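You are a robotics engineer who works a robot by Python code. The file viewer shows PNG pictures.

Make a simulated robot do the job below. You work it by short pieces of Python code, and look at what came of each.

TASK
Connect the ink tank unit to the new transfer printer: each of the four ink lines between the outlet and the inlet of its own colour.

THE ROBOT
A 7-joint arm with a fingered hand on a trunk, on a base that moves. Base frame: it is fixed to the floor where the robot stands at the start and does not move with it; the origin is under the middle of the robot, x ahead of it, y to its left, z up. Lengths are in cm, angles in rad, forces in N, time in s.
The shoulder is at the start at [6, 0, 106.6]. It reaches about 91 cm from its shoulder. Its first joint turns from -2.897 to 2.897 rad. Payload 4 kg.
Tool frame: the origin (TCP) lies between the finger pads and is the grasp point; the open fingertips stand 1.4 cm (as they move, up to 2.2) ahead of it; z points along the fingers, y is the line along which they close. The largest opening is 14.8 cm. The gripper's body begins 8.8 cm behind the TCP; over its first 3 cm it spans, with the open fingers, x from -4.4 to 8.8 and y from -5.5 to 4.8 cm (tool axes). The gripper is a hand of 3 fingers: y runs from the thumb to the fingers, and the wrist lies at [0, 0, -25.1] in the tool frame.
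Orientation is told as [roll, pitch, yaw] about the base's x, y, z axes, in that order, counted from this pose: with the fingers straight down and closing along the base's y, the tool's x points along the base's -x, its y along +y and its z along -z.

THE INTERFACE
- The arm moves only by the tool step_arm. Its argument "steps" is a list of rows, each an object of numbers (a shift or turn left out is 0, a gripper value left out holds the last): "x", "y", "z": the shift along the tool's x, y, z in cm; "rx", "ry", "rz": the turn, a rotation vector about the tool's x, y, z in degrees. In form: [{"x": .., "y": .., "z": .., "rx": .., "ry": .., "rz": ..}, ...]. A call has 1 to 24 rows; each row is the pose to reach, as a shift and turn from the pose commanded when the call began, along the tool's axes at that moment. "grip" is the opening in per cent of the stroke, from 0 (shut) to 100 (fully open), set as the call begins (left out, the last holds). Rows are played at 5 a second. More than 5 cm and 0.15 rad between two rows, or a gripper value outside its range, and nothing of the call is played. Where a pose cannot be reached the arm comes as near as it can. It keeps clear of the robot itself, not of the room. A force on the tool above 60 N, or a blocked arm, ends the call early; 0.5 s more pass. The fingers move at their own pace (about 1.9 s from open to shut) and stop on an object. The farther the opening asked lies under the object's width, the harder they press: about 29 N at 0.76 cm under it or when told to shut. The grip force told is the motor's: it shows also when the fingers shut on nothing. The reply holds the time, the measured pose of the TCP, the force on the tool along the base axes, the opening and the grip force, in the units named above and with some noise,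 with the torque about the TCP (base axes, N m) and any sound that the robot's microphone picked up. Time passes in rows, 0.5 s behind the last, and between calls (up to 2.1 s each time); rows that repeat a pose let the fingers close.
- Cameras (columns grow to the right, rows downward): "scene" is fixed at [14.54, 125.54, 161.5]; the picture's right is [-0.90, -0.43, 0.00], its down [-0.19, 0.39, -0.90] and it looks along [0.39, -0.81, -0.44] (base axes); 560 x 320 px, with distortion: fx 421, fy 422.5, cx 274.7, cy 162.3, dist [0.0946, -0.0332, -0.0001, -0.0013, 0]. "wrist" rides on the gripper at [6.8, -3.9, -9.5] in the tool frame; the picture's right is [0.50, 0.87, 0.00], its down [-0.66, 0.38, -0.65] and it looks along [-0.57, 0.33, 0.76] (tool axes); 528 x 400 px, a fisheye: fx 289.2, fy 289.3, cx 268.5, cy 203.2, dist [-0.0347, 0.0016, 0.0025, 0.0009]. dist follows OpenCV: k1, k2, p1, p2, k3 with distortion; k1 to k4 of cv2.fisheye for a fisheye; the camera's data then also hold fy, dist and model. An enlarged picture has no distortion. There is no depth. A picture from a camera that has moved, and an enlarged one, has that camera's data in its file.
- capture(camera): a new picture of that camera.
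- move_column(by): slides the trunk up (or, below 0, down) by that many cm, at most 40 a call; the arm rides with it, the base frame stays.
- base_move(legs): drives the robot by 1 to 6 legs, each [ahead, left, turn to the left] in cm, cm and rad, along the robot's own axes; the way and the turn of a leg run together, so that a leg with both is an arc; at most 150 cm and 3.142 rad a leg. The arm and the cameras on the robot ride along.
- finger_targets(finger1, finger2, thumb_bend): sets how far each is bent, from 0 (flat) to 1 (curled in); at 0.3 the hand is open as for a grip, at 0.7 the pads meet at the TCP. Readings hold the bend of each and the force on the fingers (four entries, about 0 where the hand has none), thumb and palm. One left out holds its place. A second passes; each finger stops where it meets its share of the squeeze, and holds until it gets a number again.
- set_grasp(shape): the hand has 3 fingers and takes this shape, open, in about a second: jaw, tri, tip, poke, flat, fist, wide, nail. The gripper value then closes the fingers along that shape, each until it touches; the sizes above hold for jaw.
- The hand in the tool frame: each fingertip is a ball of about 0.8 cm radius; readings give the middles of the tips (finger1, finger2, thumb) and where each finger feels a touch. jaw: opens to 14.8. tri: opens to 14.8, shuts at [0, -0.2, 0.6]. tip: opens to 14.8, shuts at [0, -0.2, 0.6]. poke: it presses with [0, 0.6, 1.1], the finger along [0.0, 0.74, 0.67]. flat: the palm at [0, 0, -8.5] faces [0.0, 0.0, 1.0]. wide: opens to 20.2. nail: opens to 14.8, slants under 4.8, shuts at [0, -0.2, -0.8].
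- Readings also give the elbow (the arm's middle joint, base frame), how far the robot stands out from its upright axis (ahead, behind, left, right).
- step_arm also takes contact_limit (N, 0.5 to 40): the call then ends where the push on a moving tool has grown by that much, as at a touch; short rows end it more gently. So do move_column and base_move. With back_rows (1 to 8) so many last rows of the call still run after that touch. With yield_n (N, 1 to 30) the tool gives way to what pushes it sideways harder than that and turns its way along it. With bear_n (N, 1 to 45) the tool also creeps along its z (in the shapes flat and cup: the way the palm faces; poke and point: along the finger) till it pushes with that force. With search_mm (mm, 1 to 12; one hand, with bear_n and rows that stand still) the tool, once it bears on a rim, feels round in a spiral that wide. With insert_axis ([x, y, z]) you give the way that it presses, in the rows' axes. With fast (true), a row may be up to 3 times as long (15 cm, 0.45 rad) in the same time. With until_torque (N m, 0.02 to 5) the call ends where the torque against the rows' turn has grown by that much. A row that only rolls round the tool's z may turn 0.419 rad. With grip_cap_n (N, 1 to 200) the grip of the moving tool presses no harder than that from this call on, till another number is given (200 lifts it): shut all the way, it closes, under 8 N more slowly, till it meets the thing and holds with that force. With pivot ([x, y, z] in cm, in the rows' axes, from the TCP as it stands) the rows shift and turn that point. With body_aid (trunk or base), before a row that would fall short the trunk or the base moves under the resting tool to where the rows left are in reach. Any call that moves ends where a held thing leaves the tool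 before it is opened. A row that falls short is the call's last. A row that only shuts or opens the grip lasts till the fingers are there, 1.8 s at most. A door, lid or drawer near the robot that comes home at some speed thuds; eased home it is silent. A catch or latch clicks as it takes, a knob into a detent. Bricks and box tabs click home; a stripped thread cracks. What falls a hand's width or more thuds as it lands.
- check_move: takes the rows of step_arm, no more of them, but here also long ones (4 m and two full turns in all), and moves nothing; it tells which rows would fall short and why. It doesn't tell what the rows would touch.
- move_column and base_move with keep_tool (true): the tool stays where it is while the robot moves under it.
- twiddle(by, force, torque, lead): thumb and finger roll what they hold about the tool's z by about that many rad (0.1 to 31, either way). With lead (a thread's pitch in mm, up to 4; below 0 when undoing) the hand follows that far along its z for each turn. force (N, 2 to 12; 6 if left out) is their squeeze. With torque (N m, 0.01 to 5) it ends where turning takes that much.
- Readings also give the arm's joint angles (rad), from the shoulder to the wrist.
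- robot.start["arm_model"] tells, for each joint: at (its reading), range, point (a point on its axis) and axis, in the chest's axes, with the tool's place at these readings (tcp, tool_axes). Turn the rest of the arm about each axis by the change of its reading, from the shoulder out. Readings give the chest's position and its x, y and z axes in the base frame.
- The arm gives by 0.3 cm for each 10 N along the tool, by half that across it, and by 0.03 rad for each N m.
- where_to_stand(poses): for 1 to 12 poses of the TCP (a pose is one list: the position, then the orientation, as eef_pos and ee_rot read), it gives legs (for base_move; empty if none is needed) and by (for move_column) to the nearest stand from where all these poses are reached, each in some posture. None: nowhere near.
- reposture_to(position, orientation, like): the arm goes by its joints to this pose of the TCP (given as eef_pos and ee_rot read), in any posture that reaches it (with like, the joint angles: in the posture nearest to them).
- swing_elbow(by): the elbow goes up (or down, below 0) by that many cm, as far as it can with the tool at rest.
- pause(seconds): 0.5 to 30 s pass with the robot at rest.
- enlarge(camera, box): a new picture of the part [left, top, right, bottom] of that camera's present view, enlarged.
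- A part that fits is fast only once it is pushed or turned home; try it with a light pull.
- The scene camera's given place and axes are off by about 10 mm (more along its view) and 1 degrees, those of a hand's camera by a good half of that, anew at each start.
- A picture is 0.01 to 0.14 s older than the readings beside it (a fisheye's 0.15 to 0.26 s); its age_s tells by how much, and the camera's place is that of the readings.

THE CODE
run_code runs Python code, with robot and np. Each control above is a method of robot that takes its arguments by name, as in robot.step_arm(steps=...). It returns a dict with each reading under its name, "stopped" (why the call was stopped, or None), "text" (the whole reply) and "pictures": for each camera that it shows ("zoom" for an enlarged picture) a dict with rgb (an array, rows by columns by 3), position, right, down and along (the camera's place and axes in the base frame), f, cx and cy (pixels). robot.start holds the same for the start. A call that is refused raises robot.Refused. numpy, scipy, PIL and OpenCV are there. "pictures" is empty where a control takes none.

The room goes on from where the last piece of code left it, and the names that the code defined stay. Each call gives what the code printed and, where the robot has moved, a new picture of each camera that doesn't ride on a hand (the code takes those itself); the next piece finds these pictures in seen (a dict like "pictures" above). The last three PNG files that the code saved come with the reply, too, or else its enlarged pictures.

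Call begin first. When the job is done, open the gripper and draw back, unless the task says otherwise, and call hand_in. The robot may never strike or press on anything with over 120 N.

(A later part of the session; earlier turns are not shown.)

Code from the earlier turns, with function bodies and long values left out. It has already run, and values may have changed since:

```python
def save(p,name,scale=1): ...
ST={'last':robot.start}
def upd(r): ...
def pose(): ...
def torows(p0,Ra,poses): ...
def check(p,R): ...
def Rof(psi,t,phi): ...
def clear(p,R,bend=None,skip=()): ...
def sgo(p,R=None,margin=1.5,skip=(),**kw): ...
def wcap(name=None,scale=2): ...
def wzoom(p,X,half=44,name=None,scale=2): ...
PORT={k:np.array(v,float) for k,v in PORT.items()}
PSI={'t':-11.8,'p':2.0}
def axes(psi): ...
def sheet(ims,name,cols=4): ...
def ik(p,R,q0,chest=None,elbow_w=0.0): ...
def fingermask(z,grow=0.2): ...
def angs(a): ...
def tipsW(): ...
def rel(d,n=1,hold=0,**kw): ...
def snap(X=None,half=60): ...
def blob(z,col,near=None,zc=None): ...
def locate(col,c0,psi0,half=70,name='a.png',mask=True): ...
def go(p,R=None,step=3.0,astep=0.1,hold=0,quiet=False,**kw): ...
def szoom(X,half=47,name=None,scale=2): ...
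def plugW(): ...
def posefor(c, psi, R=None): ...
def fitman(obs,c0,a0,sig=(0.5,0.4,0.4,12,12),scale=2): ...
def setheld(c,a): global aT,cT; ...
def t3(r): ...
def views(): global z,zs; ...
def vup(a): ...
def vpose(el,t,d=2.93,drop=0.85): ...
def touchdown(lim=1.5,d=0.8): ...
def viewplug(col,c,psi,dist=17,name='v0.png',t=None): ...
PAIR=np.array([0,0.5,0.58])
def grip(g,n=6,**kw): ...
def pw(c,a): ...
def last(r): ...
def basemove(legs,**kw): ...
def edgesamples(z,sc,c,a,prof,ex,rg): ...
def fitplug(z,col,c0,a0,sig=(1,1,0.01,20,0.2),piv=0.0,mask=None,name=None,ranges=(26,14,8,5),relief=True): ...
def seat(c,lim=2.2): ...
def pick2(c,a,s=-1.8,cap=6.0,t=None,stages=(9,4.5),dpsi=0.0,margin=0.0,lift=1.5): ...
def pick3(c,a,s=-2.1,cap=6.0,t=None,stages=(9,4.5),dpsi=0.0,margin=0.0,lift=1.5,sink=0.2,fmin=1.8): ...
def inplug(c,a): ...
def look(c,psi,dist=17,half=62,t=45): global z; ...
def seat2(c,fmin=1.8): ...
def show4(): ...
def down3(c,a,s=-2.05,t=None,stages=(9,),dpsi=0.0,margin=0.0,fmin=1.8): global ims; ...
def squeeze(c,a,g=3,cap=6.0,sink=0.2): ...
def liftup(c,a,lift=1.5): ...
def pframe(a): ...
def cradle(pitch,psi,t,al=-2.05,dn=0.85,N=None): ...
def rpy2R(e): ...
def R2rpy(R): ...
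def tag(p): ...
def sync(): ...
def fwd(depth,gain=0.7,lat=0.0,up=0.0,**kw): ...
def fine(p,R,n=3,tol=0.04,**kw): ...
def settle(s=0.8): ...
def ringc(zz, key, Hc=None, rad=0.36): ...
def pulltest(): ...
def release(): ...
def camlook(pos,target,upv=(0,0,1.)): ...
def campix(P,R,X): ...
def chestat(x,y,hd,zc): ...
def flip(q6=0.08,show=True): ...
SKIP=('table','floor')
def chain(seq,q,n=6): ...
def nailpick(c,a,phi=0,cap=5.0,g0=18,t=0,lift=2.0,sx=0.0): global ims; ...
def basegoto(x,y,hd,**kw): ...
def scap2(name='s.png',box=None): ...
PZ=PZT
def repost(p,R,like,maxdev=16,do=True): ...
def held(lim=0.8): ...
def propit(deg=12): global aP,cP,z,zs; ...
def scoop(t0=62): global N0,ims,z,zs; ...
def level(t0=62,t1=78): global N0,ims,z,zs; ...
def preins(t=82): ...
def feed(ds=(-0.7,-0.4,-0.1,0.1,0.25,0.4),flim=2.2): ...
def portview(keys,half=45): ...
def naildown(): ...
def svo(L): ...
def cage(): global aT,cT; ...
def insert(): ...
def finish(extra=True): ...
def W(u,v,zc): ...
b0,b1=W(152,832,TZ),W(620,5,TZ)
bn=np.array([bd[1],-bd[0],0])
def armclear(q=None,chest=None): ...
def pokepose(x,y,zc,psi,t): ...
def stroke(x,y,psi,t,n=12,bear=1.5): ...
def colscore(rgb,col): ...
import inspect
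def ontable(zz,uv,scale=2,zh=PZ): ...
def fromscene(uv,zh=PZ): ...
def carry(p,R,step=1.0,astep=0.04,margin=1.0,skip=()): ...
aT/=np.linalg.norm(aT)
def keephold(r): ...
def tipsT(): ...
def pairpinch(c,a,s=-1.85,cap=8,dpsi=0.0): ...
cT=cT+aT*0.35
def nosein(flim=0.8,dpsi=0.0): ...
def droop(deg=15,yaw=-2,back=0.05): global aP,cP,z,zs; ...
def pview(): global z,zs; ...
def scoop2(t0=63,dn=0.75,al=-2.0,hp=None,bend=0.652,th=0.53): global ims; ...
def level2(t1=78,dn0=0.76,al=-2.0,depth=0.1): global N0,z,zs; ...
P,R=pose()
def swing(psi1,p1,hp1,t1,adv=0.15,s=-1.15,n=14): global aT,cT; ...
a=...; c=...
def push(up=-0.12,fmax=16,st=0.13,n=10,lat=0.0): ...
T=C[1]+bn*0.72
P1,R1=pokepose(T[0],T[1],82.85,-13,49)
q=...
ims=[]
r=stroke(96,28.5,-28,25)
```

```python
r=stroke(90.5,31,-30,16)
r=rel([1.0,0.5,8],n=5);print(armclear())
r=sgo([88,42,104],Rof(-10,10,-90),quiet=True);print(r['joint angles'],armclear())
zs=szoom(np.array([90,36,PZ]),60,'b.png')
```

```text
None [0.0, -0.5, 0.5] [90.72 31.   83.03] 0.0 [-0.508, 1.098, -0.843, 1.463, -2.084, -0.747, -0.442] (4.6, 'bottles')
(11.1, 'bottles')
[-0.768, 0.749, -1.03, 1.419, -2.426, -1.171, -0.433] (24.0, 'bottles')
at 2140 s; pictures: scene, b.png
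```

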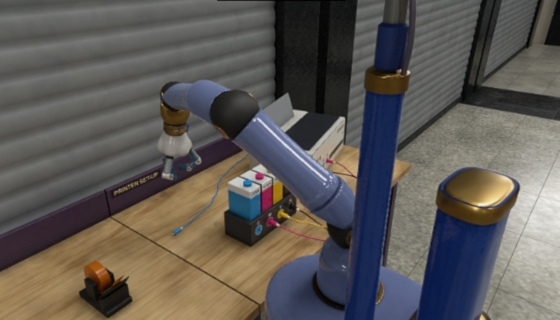

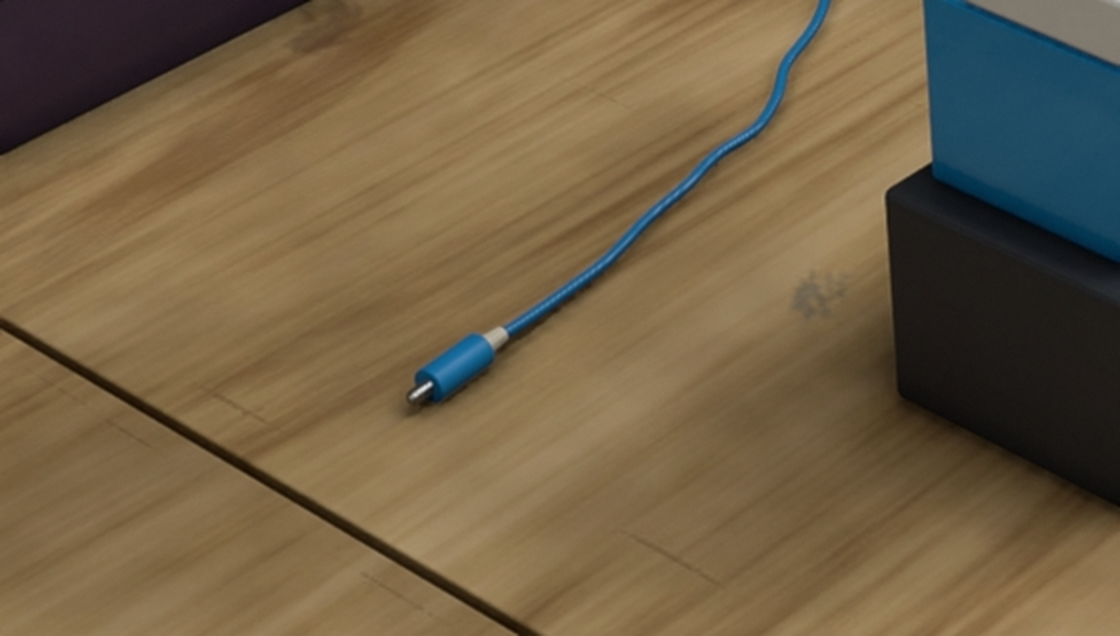

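```python
p1=ontable(zs,(410,400),2);p2=ontable(zs,(505,332),2);a0=(p1-p2)/np.linalg.norm(p1-p2);c0=p1-2.23*a0;print(c0,angs(a0))
r=upd(robot.set_grasp(shape='nail'));grip(18)
r=sgo([86,48,116],quiet=True)
repost([84,48,116],Rof(angs(a0)[0],0,0),[-0.1,0.3,0.1,1.4,0,1.3,-0.2],maxdev=19)
R=Rof(angs(a0)[0],0,0);print(check(c0,R)[:40],clear(c0,R,skip=SKIP))
r=sgo(c0+[0,0,6]-a0*1.0,R,quiet=True);settle(0.6);print(r['joint angles'],armclear())
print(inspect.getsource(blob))
c,a=locate('C',c0,angs(a0)[0],half=62,name='a.png',mask=True)[:2];print(c,angs(a))
```

```text
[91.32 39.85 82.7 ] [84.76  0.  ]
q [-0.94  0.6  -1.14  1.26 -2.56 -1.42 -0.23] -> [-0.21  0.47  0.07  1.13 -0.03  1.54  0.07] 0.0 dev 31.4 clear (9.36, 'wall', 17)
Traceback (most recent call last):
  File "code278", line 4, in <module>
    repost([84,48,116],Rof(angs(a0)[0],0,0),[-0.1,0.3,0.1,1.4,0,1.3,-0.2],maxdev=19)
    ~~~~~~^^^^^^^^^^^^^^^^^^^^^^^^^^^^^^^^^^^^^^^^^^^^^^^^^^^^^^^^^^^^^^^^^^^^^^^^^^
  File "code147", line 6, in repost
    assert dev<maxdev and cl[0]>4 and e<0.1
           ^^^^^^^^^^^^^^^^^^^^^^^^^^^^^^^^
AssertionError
at 2146 s; pictures: scene
```

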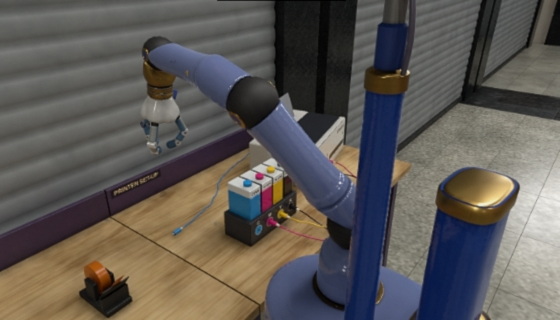

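```python
r=sgo([86,44,112],Rof(-10,58,-70),quiet=True);print(r['joint angles'])
repost([86,44,112],Rof(-10,45,0),[-0.1,0.2,0.0,1.9,0,0.3,1.5],maxdev=16)
R=Rof(angs(a0)[0],0,0)
r=sgo([88,42,102],R,quiet=True);print(r['joint angles']);print(check(c0,R)[:40],clear(c0,R,skip=SKIP))
r=sgo(c0+[0,0,6]-a0*1.0,R,quiet=True);settle(0.6);print(r['joint angles'],armclear())
c,a=locate('C',c0,angs(a0)[0],half=62,name='a.png',mask=True)[:2];print(c,angs(a))
```

```text
[-0.881, 0.059, -0.681, 2.229, -2.833, 0.15, -0.583]
q [-0.88  0.06 -0.68  2.23 -2.83  0.15 -0.58] -> [-0.24  0.07 -0.04  2.04 -0.23  0.25  1.85] 0.0 dev 3.8 clear (9.93, 'bottles', 20)
[-0.353, 0.077, -0.155, 2.04, -0.182, 0.244, 1.81] None
[-0.059, 0.677, 0.154, 1.232, -0.106, 1.243, 0.007]
every row is in reach
fingertips at the  (9.32, 'tank', 20)
[-0.033, 0.96, 0.131, 1.131, -0.12, 1.059, -0.038] (13.5, 'bottles')
fit [91.38 39.87 82.7 ] [84.38  0.01] dx [-0.11  0.   -0.    1.15  0.01] n [105, 19] med 3.29
[91.38 39.87 82.7 ] [84.38  0.01]
at 2158 s; pictures: scene, a.png
```

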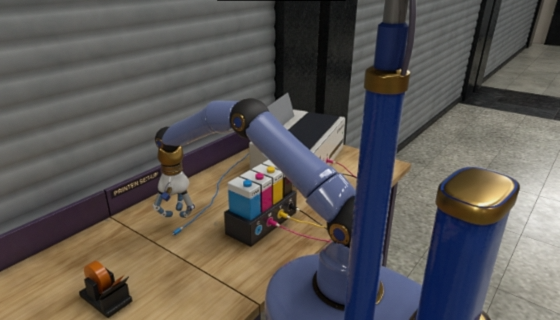

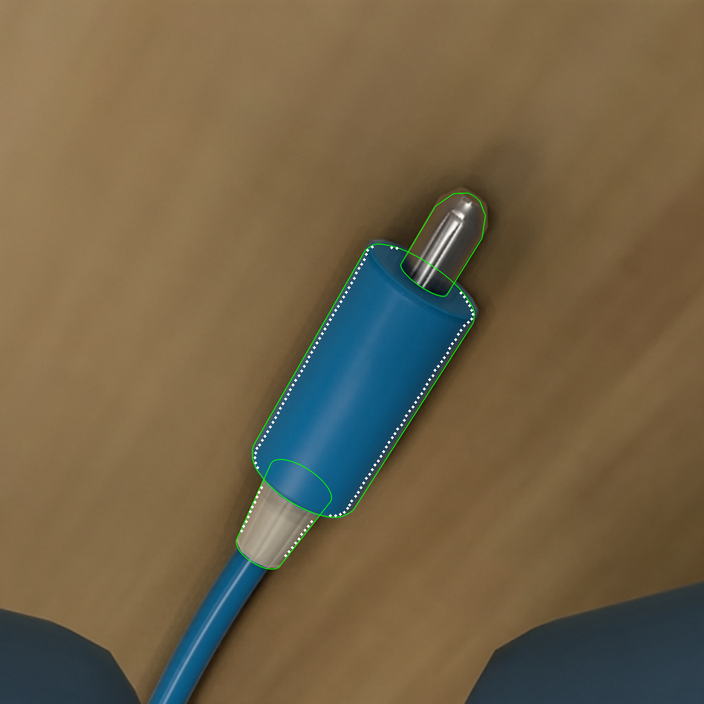

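```python
LW=[([90,47,91],88,12),([90,57,106],85,32)]
LW2=[([90,59,132],60,60),([90,59,152],25,85),([90,58,165],0,98)]
P0,R0=pose();print(robot.check_move(steps=torows(P0,R0,[(np.array(p,float),Rof(ps,t,0)) for p,ps,t in LW+LW2]))['text'])
nailpick(c,a,phi=0,sx=-0.1);grip(0,5,grip_cap_n=7);print(held(),ST['last']['chest position'])
```

```text
every row is in reach
fingertips at the last pose, as now bent (base frame): [[88.8, 57.0, 166.6], [89.3, 57.1, 163.1], [89.1, 60.2, 164.8]]
   open 2.57 lat [-1.47 -1.39  1.72] along [ 1.69 -1.85 -0.06] up [0.68 0.69 0.66] ff [0.1, 0.0, 0.0] F [-0.11, -0.02, -0.43]
None [91.99, 39.83, 81.86]
   open 2.72 lat [-1.5  -1.48  1.69] along [ 1.58 -2.05 -0.18] up [0.13 0.13 0.11] ff [1.7, 0.1, 1.4] F [-0.22, -0.07, 1.62]
None [91.93, 39.77, 81.83]
   open 1.72 lat [-1.12 -1.12  1.27] along [ 1.16 -1.32 -0.14] up [0.16 0.11 0.13] ff [1.5, 4.1, 7.1] F [-0.55, 0.01, 2.89]
open 1.72 [[1.23, 0.72, -0.89], [-1.25, 0.72, -0.83], [-0.07, -1.67, -0.86]] ff [1.5, 4.1, 7.1] gf 4.7 [[1.1, 0.16, -0.85], [-1.23, 0.37, -0.77], [0.02, -1.3, -0.7]] [-0.55, 0.01, 2.89] None
in hand [ 0.07 -0.4  -0.73] [ 1. -0. -0.]
None
open 1.7 [[1.28, 0.75, -0.87], [-1.25, 0.72, -0.83], [-0.07, -1.67, -0.86]] ff [1.2, 2.6, 3.7] gf 3.6 [[1.28, 0.14, -0.93], [-1.19, 0.26, -0.91], [0.04, -1.14, -0.87]] [0.04, 0.48, -0.22] None
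  held? [2.0, 3.2, 4.8] [[1.18, 0.12, -0.83], [-1.19, 0.14, -0.85], [-0.02, -1.11, -0.83]] [91.9 39.9 84. ] [-0.06  1.04  0.12  1.12 -0.13  0.98 -0.  ]
True [27.31, 52.05, 109.97]
at 2172 s; pictures: scene, a.png
```

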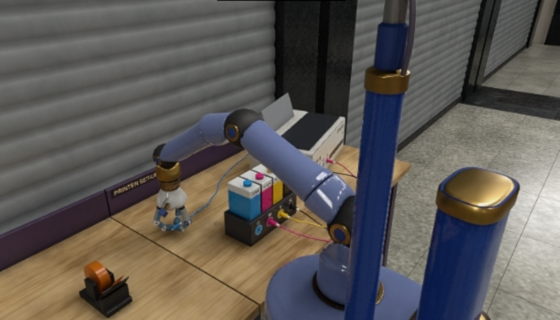

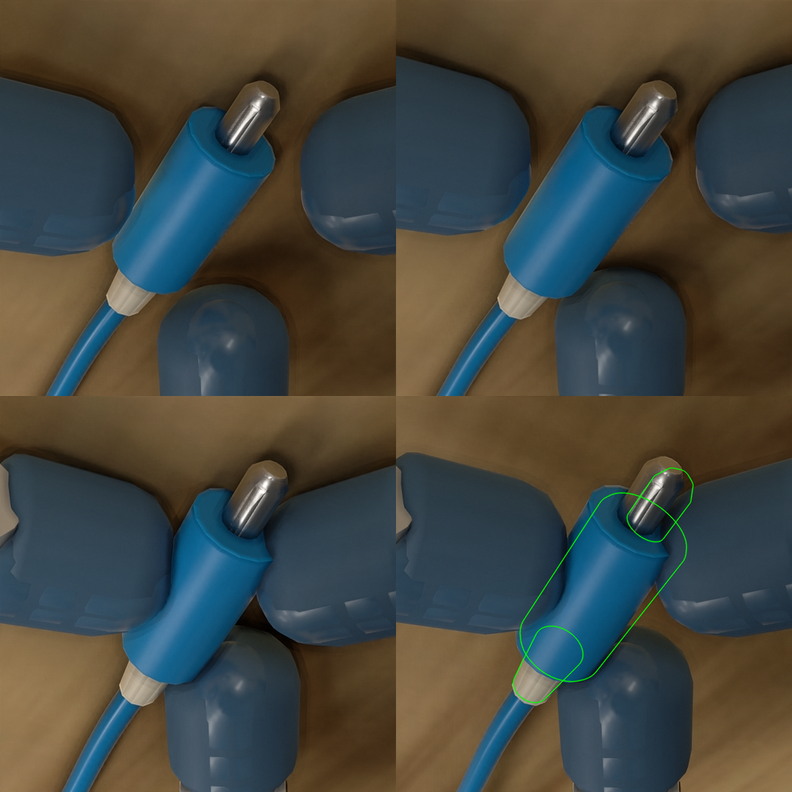

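```python
grip(0,4,grip_cap_n=8);held()
for p,ps,t in LW:
    r=sgo(p,Rof(ps,t,0),step=1.5,astep=0.06,quiet=True,skip=('table',));print(r['ft_force'],r['stopped']);assert held()
z=snap(plugW()[0],70);save(z,'v0.png',1);zs=szoom(np.array([105,5,88]),100,'b.png')
```

```text
held? [2.5, 3.9, 6.1] [[1.26, 0.15, -0.8], [-1.2, 0.23, -0.91], [0.01, -1.09, -0.83]] [91.9 39.9 84. ] [-0.06  1.04  0.12  1.12 -0.13  0.98 -0.  ]
[-0.7, 0.0, 0.0] None
  held? [2.6, 3.7, 6.1] [[1.18, 0.13, -0.93], [-1.15, 0.2, -0.87], [0.02, -1.08, -0.88]] [89.9 46.9 90.8] [ 0.01  0.88  0.27  1.26  0.01  1.04 -0.1 ]
[-0.2, -0.3, 0.6] None
  held? [2.7, 3.7, 6.1] [[1.23, 0.11, -0.94], [-1.19, 0.2, -0.88], [-0.03, -1.2, -0.95]] [ 90.   57.1 106. ] [ 0.07  0.73  0.44  1.18  0.28  1.26 -0.03]
at 2177 s; pictures: scene, v0.png, b.png
```

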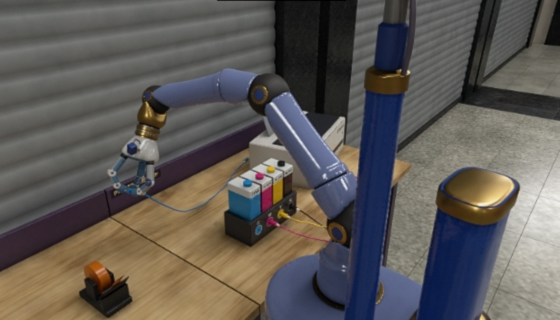

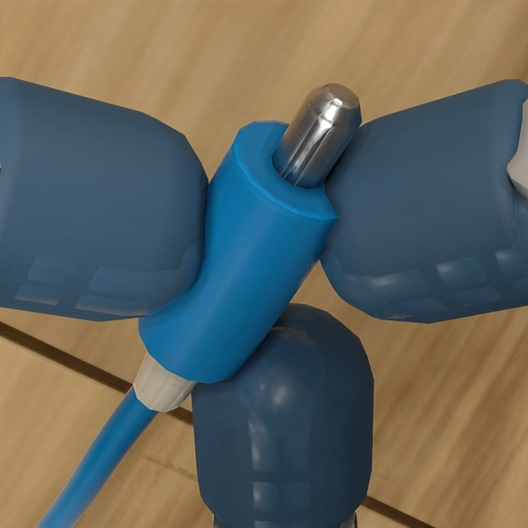

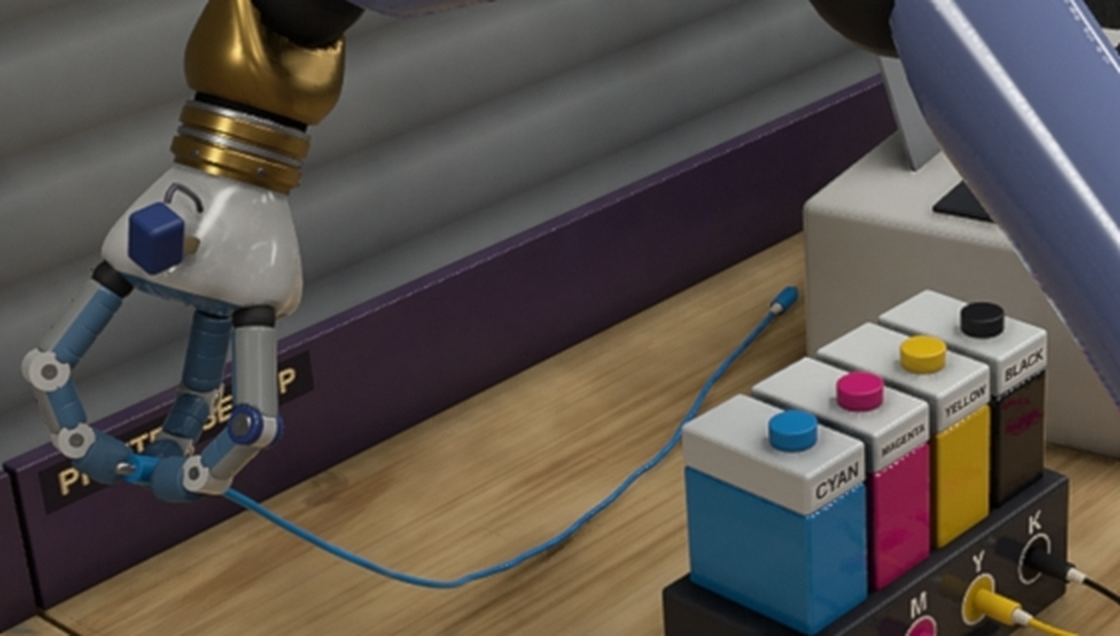

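```python
r=upd(robot.move_column(by=4.5));print(r['chest position'],r['stopped']);assert held()
for p,ps,t in LW2:
    r=sgo(p,Rof(ps,t,0),step=2.0,astep=0.08,quiet=True);print(r['ft_force'],r['stopped'],r['short']);assert held()
settle(1.0);zs=szoom(np.array([90,55,88]),70,'b.png')
```

```text
[27.21, 52.1, 114.52] None
  held? [2.8, 3.7, 6.0] [[1.2, 0.12, -0.82], [-1.18, 0.18, -0.87], [0.02, -1.11, -0.99]] [ 90.   57.1 110.5] [ 0.07  0.74  0.44  1.18  0.28  1.26 -0.03]
[0.0, -1.2, -0.3] None False
  held? [2.6, 3.7, 6.1] [[1.2, 0.01, -0.85], [-1.17, 0.21, -0.78], [0.03, -1.14, -0.84]] [ 90.1  59.1 132.1] [0.32 0.39 0.58 1.35 0.82 1.11 0.16]
[0.8, 0.2, -1.0] None False
  held? [2.9, 3.6, 6.2] [[1.21, 0.05, -0.89], [-1.1, 0.28, -0.88], [-0.02, -1.1, -0.95]] [ 89.9  59.  151.9] [ 0.4  -0.05  0.6   1.56  1.35  0.55  0.25]
[-0.1, -0.4, -0.4] None False
  held? [2.8, 3.8, 6.3] [[1.23, 0.09, -0.89], [-1.01, 0.22, -0.86], [-0.04, -1.16, -0.88]] [ 90.   58.1 165. ] [ 1.19 -0.26  1.35  1.27  0.52  0.22  1.34]
at 2187 s; pictures: scene, b.png
```

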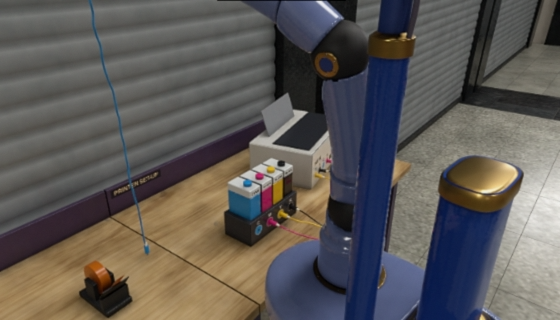

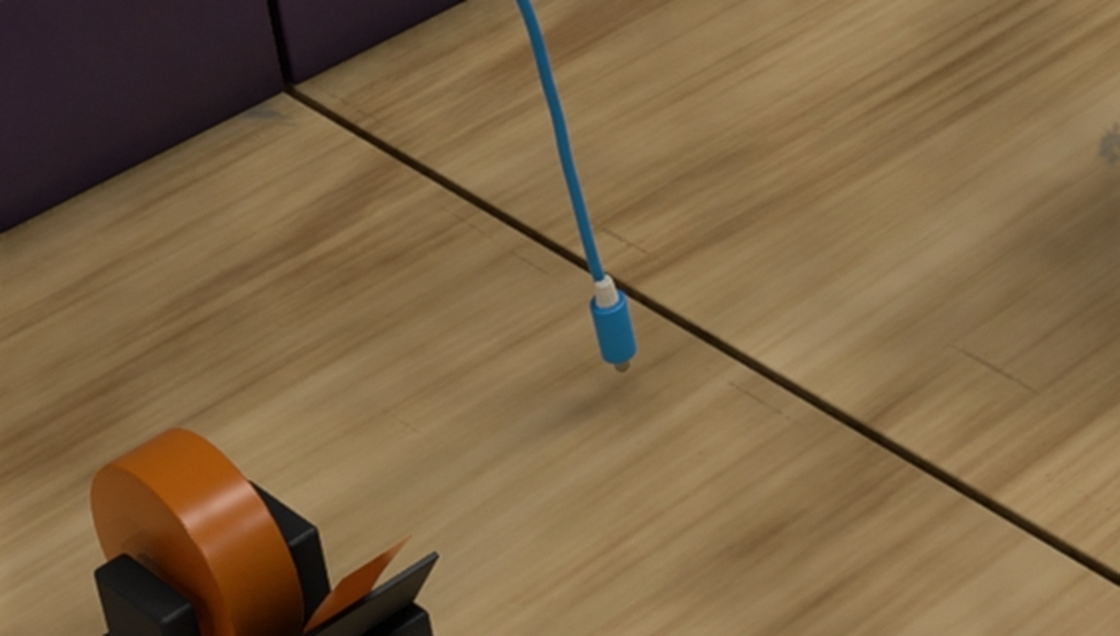

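```python
settle(1.5)
WP=[(90,57,162,98),(76,60,151,80),(64,62,139,52),(58,57.5,129,30),(58,50,120,15),(66,46.5,111,8),(79,46.3,98,3),(86,46.3,89,0)]
for w in WP:
    r=sgo(np.array(w[:3],float),Rof(0,w[3],0),step=2.0,astep=0.09,quiet=True)
    ok=held()
    if r['stopped'] or r['short'] or not ok: print('stop',w,r['stopped']);break
print(armclear())
```

```text
held? [3.2, 3.6, 6.8] [[1.2, 0.08, -0.93], [-1.13, 0.16, -0.95], [-0.03, -1.15, -0.93]] [ 90.1  56.9 161.9] [ 0.98 -0.22  1.22  1.42  0.51  0.09  1.27]
  held? [3.6, 4.8, 7.9] [[1.27, 0.03, -0.94], [-1.15, 0.14, -0.9], [-0.05, -1.08, -0.89]] [ 75.8  60.2 151. ] [ 0.27 -0.58  0.52  1.84  0.41  0.42  1.45]
  held? [3.6, 4.8, 8.1] [[1.14, -0.02, -0.89], [-1.12, 0.09, -0.89], [-0.06, -1.11, -0.84]] [ 64.  62. 139.] [-0.06 -0.71  0.42  1.95  0.11  0.94  1.77]
  held? [3.6, 4.7, 8.0] [[1.19, 0.06, -0.86], [-1.12, 0.06, -0.88], [0.04, -1.1, -0.95]] [ 58.1  57.4 129.4] [-0.16 -0.7   0.26  2.09  0.12  1.21  1.66]
  held? [3.9, 5.0, 8.6] [[1.15, -0.03, -0.97], [-1.09, 0.1, -0.91], [0.03, -1.16, -0.86]] [ 58.   50.2 120. ] [-0.13 -0.54  0.09  2.25  0.07  1.16  1.48]
  held? [3.9, 5.0, 8.6] [[1.16, -0.03, -0.94], [-1.16, 0.09, -0.9], [0.01, -1.07, -0.85]] [ 66.   46.4 111. ] [-0.09 -0.12  0.07  2.2   0.04  0.92  1.41]
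  held? [3.8, 5.0, 8.6] [[1.21, -0.03, -0.9], [-1.09, 0.13, -0.85], [-0.01, -1.13, -0.93]] [79.  46.1 97.8] [-0.15  0.49  0.07  1.84 -0.04  0.76  1.51]
  held? [4.1, 4.9, 8.6] [[1.21, -0.03, -0.88], [-1.15, 0.1, -0.92], [0.05, -1.09, -0.92]] [86.  46.3 89.1] [-0.2   0.84  0.04  1.5  -0.05  0.79  1.54]
(15.4, 'bottles')
at 2208 s; pictures: scene
```

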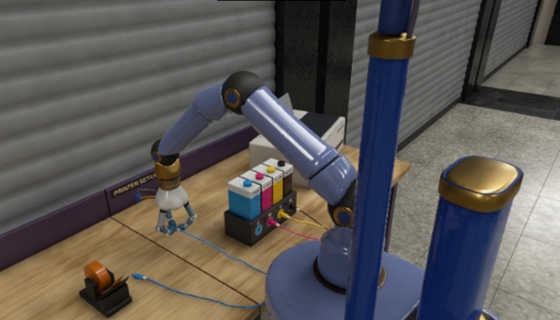

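```python
r=upd(robot.move_column(by=-4.5));held()
r=sgo([86.5,44.8,84.5],Rof(-5,0,0),step=1.0,quiet=True,skip=SKIP)
c,a,z1=naildown();print(c,angs(a))
c,a=locate('C',c,0,half=62,name='a.png',mask=True)[:2];print(c,angs(a));cCA,aCA=c.copy(),a.copy()
r=sgo([82,46,100],Rof(0,10,0),quiet=True)
r=upd(robot.set_grasp(shape='tip'));grip(16)
r=basegoto(8,44,0)
r=sgo([66,48,112],Rof(0,20,0),quiet=True)
repost([72,48,110],Rof(0,48,-90),[-0.4,0.5,-0.5,2.0,-0.3,-0.3,-2.2])
```

```text
held? [4.0, 4.9, 8.6] [[1.19, 0.02, -0.94], [-1.13, 0.14, -0.83], [0.02, -1.12, -0.9]] [86.1 46.4 84.7] [-0.2   0.84  0.04  1.5  -0.05  0.79  1.54]
[86.4  44.81 82.01] None
[86.49 45.2  82.7 ] [-4.42  0.  ]
fit [86.63 45.25 82.7 ] [5.08 0.  ] dx [ 0.32  0.21 -0.    3.77  0.  ] n [99, 16] med 3.22
[86.63 45.25 82.7 ] [5.08 0.  ]
base [7.76, 43.99, -0.003] [8.06, 43.77, 109.99] None [62.15, 54.07, 99.87]
q [-0.15  0.24 -0.06  1.64 -0.02  0.91  1.67] -> [-0.23  0.22 -0.13  1.96 -0.36  0.14 -2.7 ] 0.0 dev 1.8 clear (10.87, 'bottles', 8)
[-0.208, 0.22, -0.11, 1.955, -0.403, 0.148, -2.66] None
at 2233 s; pictures: scene, a.png
```

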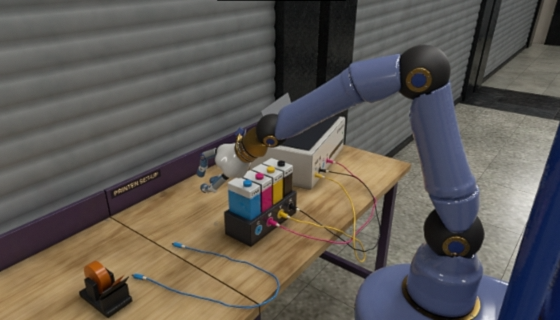

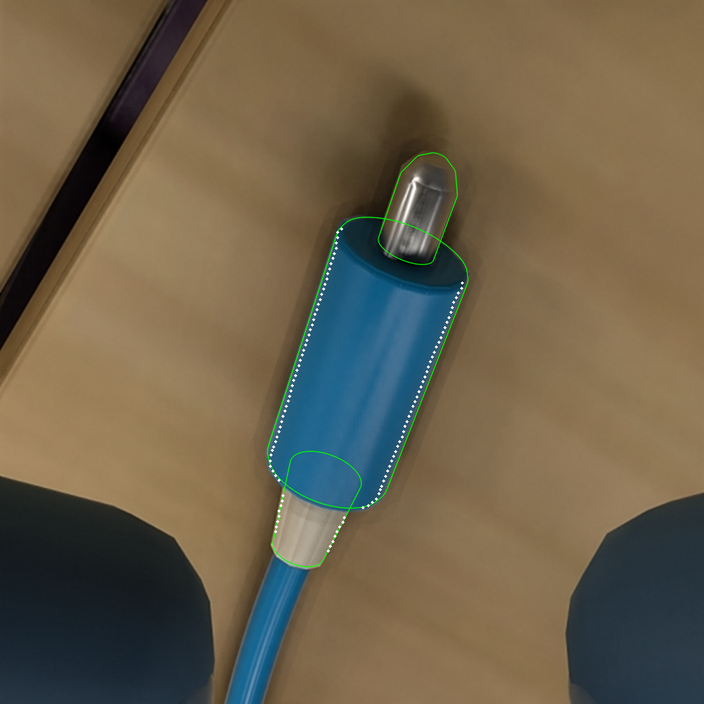

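```python
_cs2=colscore
def colscore(rgb,col):
    if col=='C':
        f=np.asarray(rgb).astype(float);S=f.sum(2)+30;return np.clip(((f[...,2]-f[...,0])/S-0.10)/0.08,-1,1)
    return _cs2(rgb,col)
look(cCA,2,t=48);print(ST['last']['joint angles'],armclear())
p=wcap();z=wzoom(p,cCA,62)
c,a=fitplug(z,'C',cCA.copy(),aCA.copy(),mask=fingermask(z,0.15),name='a.png',ranges=(20,12,7,5))[:2];print(c,angs(a))
R=Rof(angs(a)[0],48,-90);P=c-1.9*a+[0,0,0.2]-R@PAIR
print(clear(P,R,skip=SKIP),check(P,R)[:60])
```

```text
[-0.201, 0.883, -0.243, 1.684, -0.442, -0.286, -2.566] (6.2, 'bottles')
fit [86.57 45.26 82.7 ] [5.23 0.  ] dx [-0.06 -0.01 -0.   -0.16 -0.  ] n [95, 20] med 1.24
[86.57 45.26 82.7 ] [5.23 0.  ]
(3.75, 'bottles', 4) every row is in reach
fingertips at the last pose, as now be
at 2236 s; pictures: scene, v1.png, a.png
```

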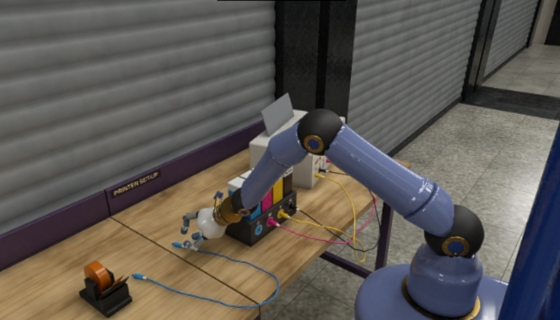

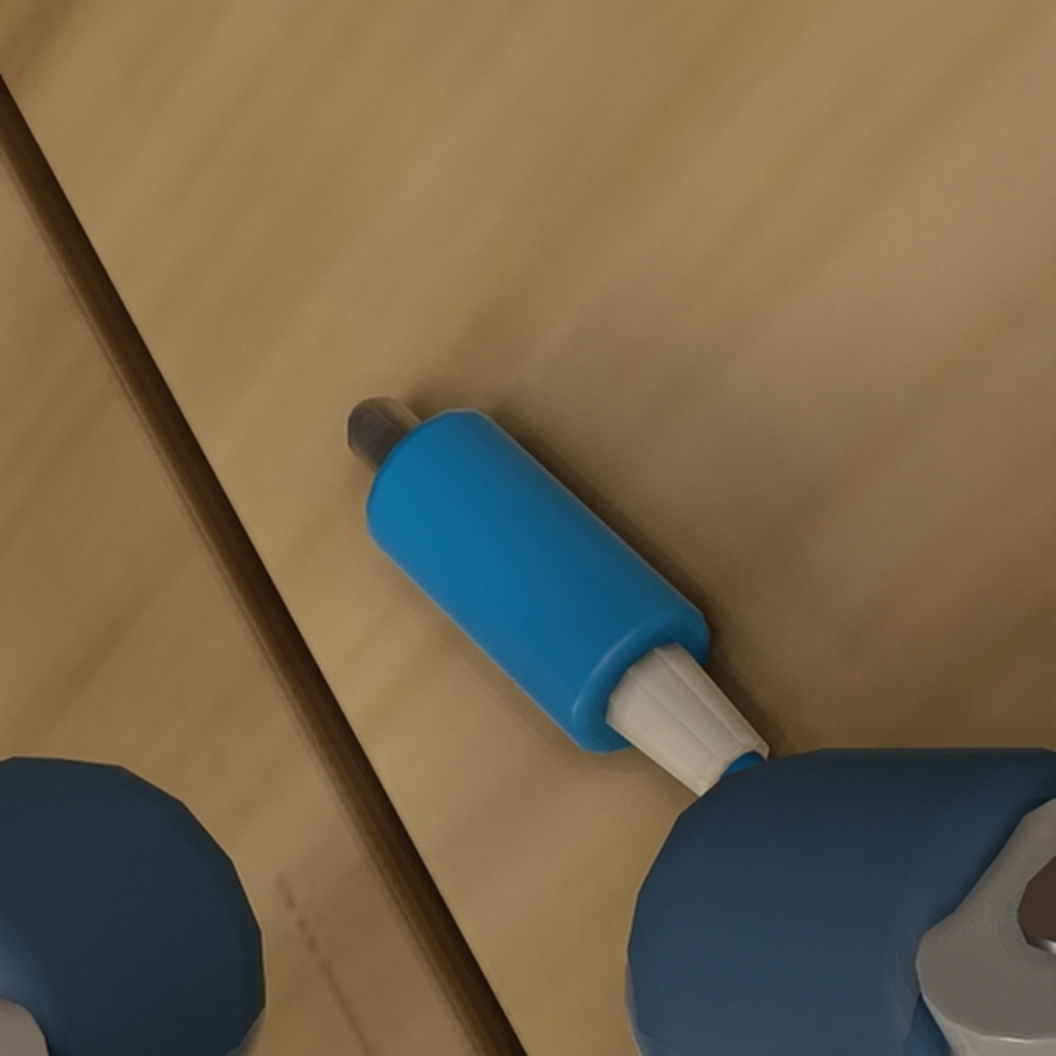

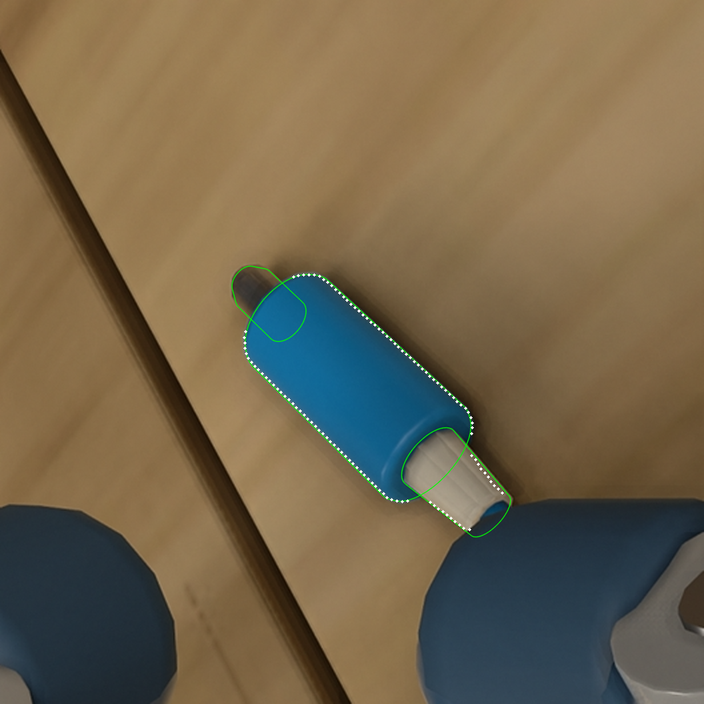

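```python
pairpinch(c,a,s=-1.85,cap=8);print(armclear())
```

```text
open 2.36 lat [-1.79  1.6  -0.04] along [-2.02 -2.04  0.02] up [0.7  0.67 2.85] ff [0.0, 0.1, 0.0] F [0.1, 0.02, 0.1]
   open 2.44 lat [-1.88  1.59 -0.06] along [-2.1  -2.04 -0.06] up [0.34 0.33 2.55] ff [1.2, 1.6, 0.0] F [0.71, -0.41, 2.95]
   open 1.07 lat [-1.28  0.91 -0.19] along [-1.99 -1.92 -0.66] up [0.25 0.22 1.7 ] ff [1.7, 1.6, 0.1] F [0.72, -0.73, 3.41]
   open 0.85 lat [-1.1   0.94 -0.  ] along [-1.91 -1.89 -0.56] up [0.37 0.2  1.95] ff [1.8, 2.0, 0.0] F [0.62, 0.13, 3.36]
   open 0.58 lat [-1.06  0.74 -0.07] along [-1.69 -1.68 -0.55] up [0.29 0.21 1.81] ff [3.2, 2.1, 0.0] F [-0.04, -0.82, 0.84]
   open 0.6 lat [-0.92  0.68 -0.05] along [-1.74 -1.72 -0.53] up [0.29 0.29 1.8 ] ff [3.9, 3.2, 0.0] F [0.37, -0.13, 0.65]
open 0.6 [[0.8, 0.4, 0.62], [-0.8, 0.38, 0.64], [-0.07, -1.53, 0.5]] ff [3.9, 3.2, 0.0] gf 3.3 [[0.29, 0.65, 1.01], [-0.31, 0.51, 0.91], None] [0.37, -0.13, 0.65] None
in hand [-0.12 -0.56  2.1 ] [ 0.   -0.67  0.74]
open 0.69 [[0.82, 0.41, 0.56], [-0.7, 0.48, 0.51], [-0.07, -1.53, 0.5]] ff [3.0, 3.1, 0.0] gf 2.9 [[0.27, 0.6, 0.89], [-0.37, 0.64, 0.92], None] [-0.35, 0.1, -0.17] None
(3.6, 'bottles')
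at 2269 s; pictures: scene, a.png
```

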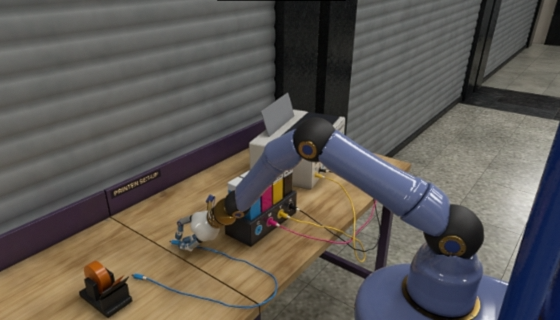

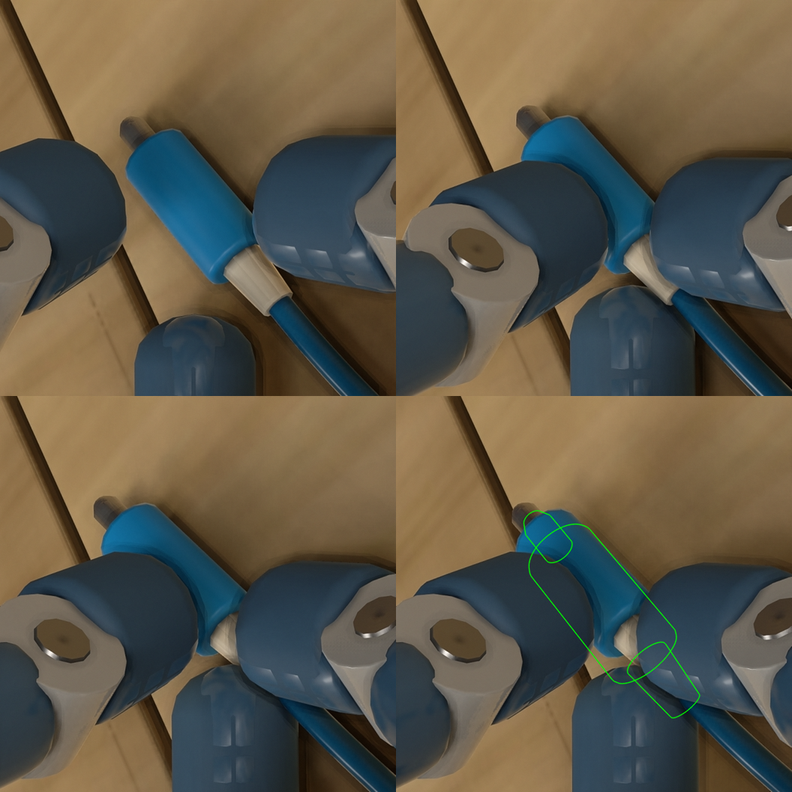

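```python
cT=cT+aT*0.35;ims=[]
for i in range(3):
    r=settle(1.5);t3(r);ims.append(snap(plugW()[0],60)['rgb'])
sheet(ims,'a.png',3);views()
```

```text
open 0.69 [[0.82, 0.41, 0.56], [-0.7, 0.48, 0.51], [-0.07, -1.53, 0.5]] ff [3.0, 3.1, 0.0] gf 2.5 [[0.33, 0.54, 0.93], [-0.33, 0.62, 0.76], None] [0.15, -0.06, -0.39] None
open 0.69 [[0.79, 0.59, 0.66], [-0.7, 0.48, 0.51], [-0.07, -1.53, 0.5]] ff [3.0, 3.1, 0.0] gf 2.8 [[0.34, 0.62, 0.84], [-0.31, 0.61, 0.98], None] [0.02, -0.02, -0.2] None
open 0.69 [[0.79, 0.59, 0.66], [-0.7, 0.48, 0.51], [-0.07, -1.53, 0.5]] ff [3.0, 3.1, 0.1] gf 3.0 [[0.38, 0.47, 0.89], [-0.33, 0.62, 0.89], None] [-0.15, 0.08, -0.25] None
at 2274 s; pictures: scene, a.png, v0.png, b.png
```

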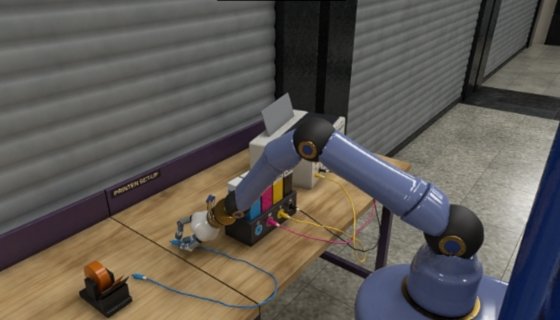

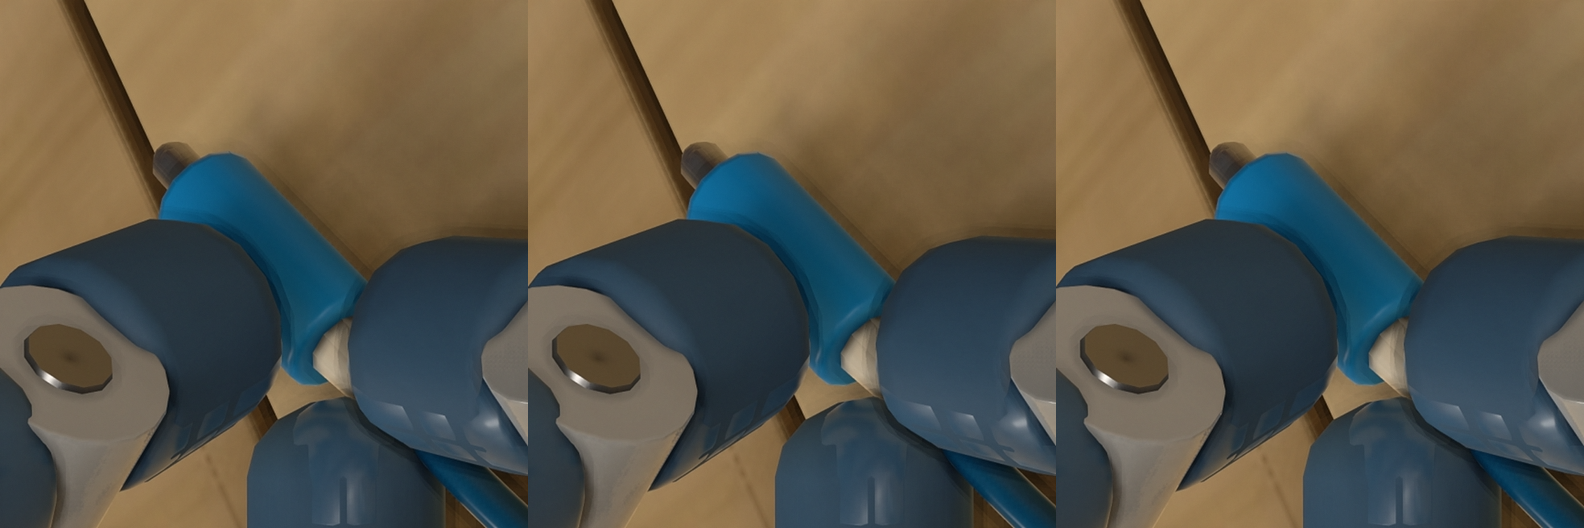

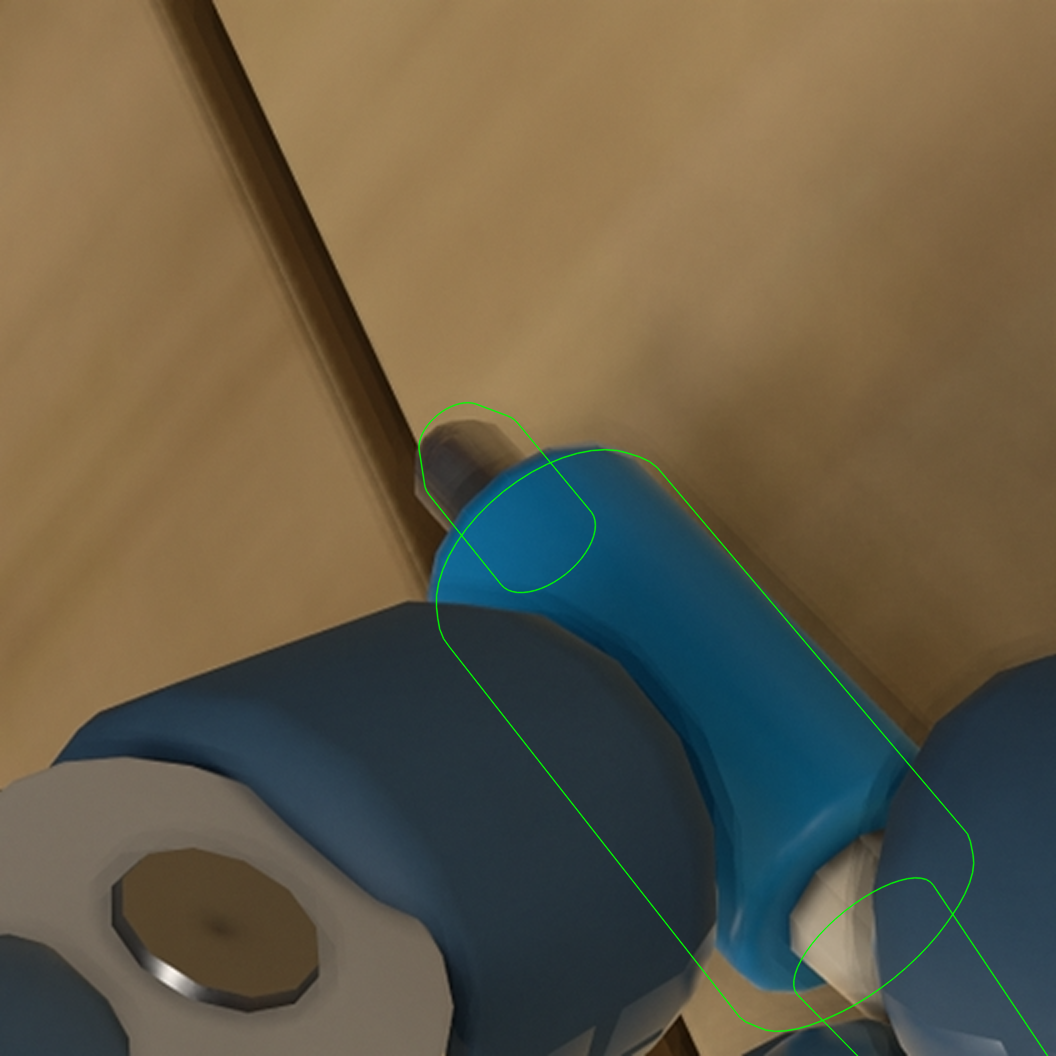

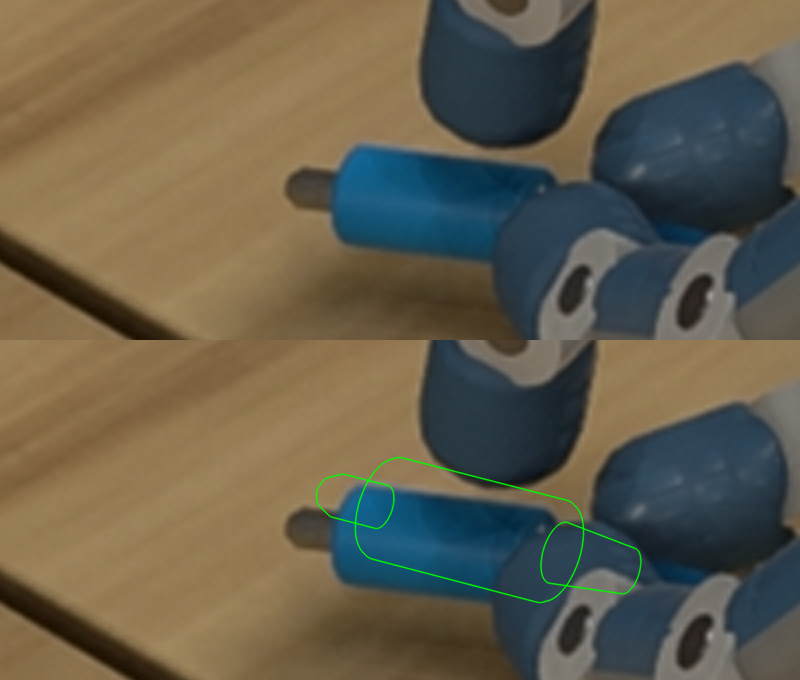

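```python
c,a=fitman([(z,'B',[(430,590),(437,550),(462,512),(545,451),(598,445),(645,462),(720,540),(820,650),(912,742),(718,945),(750,980),(795,989)],1.0),
 (z,'P',[(415,470),(428,435),(470,419),(500,425),(527,453),(450,530)],1.5)],*plugW(),sig=(0.2,0.3,0.3,10,10))
setheld(c,a)
KEY='tC';H=PORT[KEY].copy();n_,l_,u_=axes(PSI['t'])
def carry2(c,psi,**kw):
    r=sgo(*posefor(c,psi),step=0.7,astep=0.03,skip=('table',),quiet=True,margin=0.8);t3(r);assert min(r['finger forces'][:2])>1 and not r['stopped'];return r
carry2([80,46,84],0)
r=basemove([[-18,0,0]]);t3(r);assert min(r['finger forces'][:2])>1
carry2([62,40,85.5],-8)
Pn,Rn=posefor(H-n_*(2.23+1.5),PSI['t']);print(check(Pn,Rn)[:40],clear(Pn,Rn))
r=go(Pn,Rn,step=0.5,astep=0.03,hold=3,quiet=True,contact_limit=3.0);t3(settle(0.6));views();print(plugW(),angs(plugW()[1]),r['joint angles'])
```

```text
fit [87.19 45.39 83.72] [10.69 -2.43] dx [ 0.25 -0.09 -0.19 -5.45 -2.45] rms 1.0 sd [0.04 0.04 0.05 0.58 0.9 ]
in hand [-0.2  -0.82  2.67] [-0.09 -0.64  0.76]
open 0.7 [[0.79, 0.59, 0.66], [-0.7, 0.48, 0.51], [-0.07, -1.53, 0.5]] ff [2.7, 2.9, 0.0] gf 2.7 [[0.34, 0.56, 0.9], [-0.3, 0.52, 0.9], None] None None
base [-9.78, 43.93, -0.007] [-9.92, 43.94, 109.99] None [59.55, 45.99, 85.15]
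open 0.73 [[0.79, 0.59, 0.66], [-0.7, 0.48, 0.51], [-0.07, -1.53, 0.5]] ff [2.8, 3.0, 0.0] gf 2.6 [[0.29, 0.65, 0.97], [-0.34, 0.57, 0.92], None] None None
open 0.73 [[0.79, 0.59, 0.66], [-0.7, 0.48, 0.51], [-0.07, -1.53, 0.5]] ff [2.9, 2.9, 0.0] gf 2.9 [[0.29, 0.6, 0.88], [-0.27, 0.58, 0.87], None] None None
every row is in reach
fingertips at the  (4.1, 'table', 5)
open 0.73 [[0.79, 0.59, 0.66], [-0.7, 0.48, 0.51], [-0.07, -1.53, 0.5]] ff [2.7, 3.0, 0.0] gf 2.9 [[0.3, 0.59, 0.96], [-0.31, 0.58, 0.89], None] [0.14, -0.1, -0.04] None
(array([62.35, 33.31, 86.69]), array([ 0.98, -0.2 ,  0.01])) [-11.62   0.44] [-0.311, 0.897, -0.524, 1.84, -0.204, -0.379, -2.48]
at 2284 s; pictures: scene, v0.png, b.png
```

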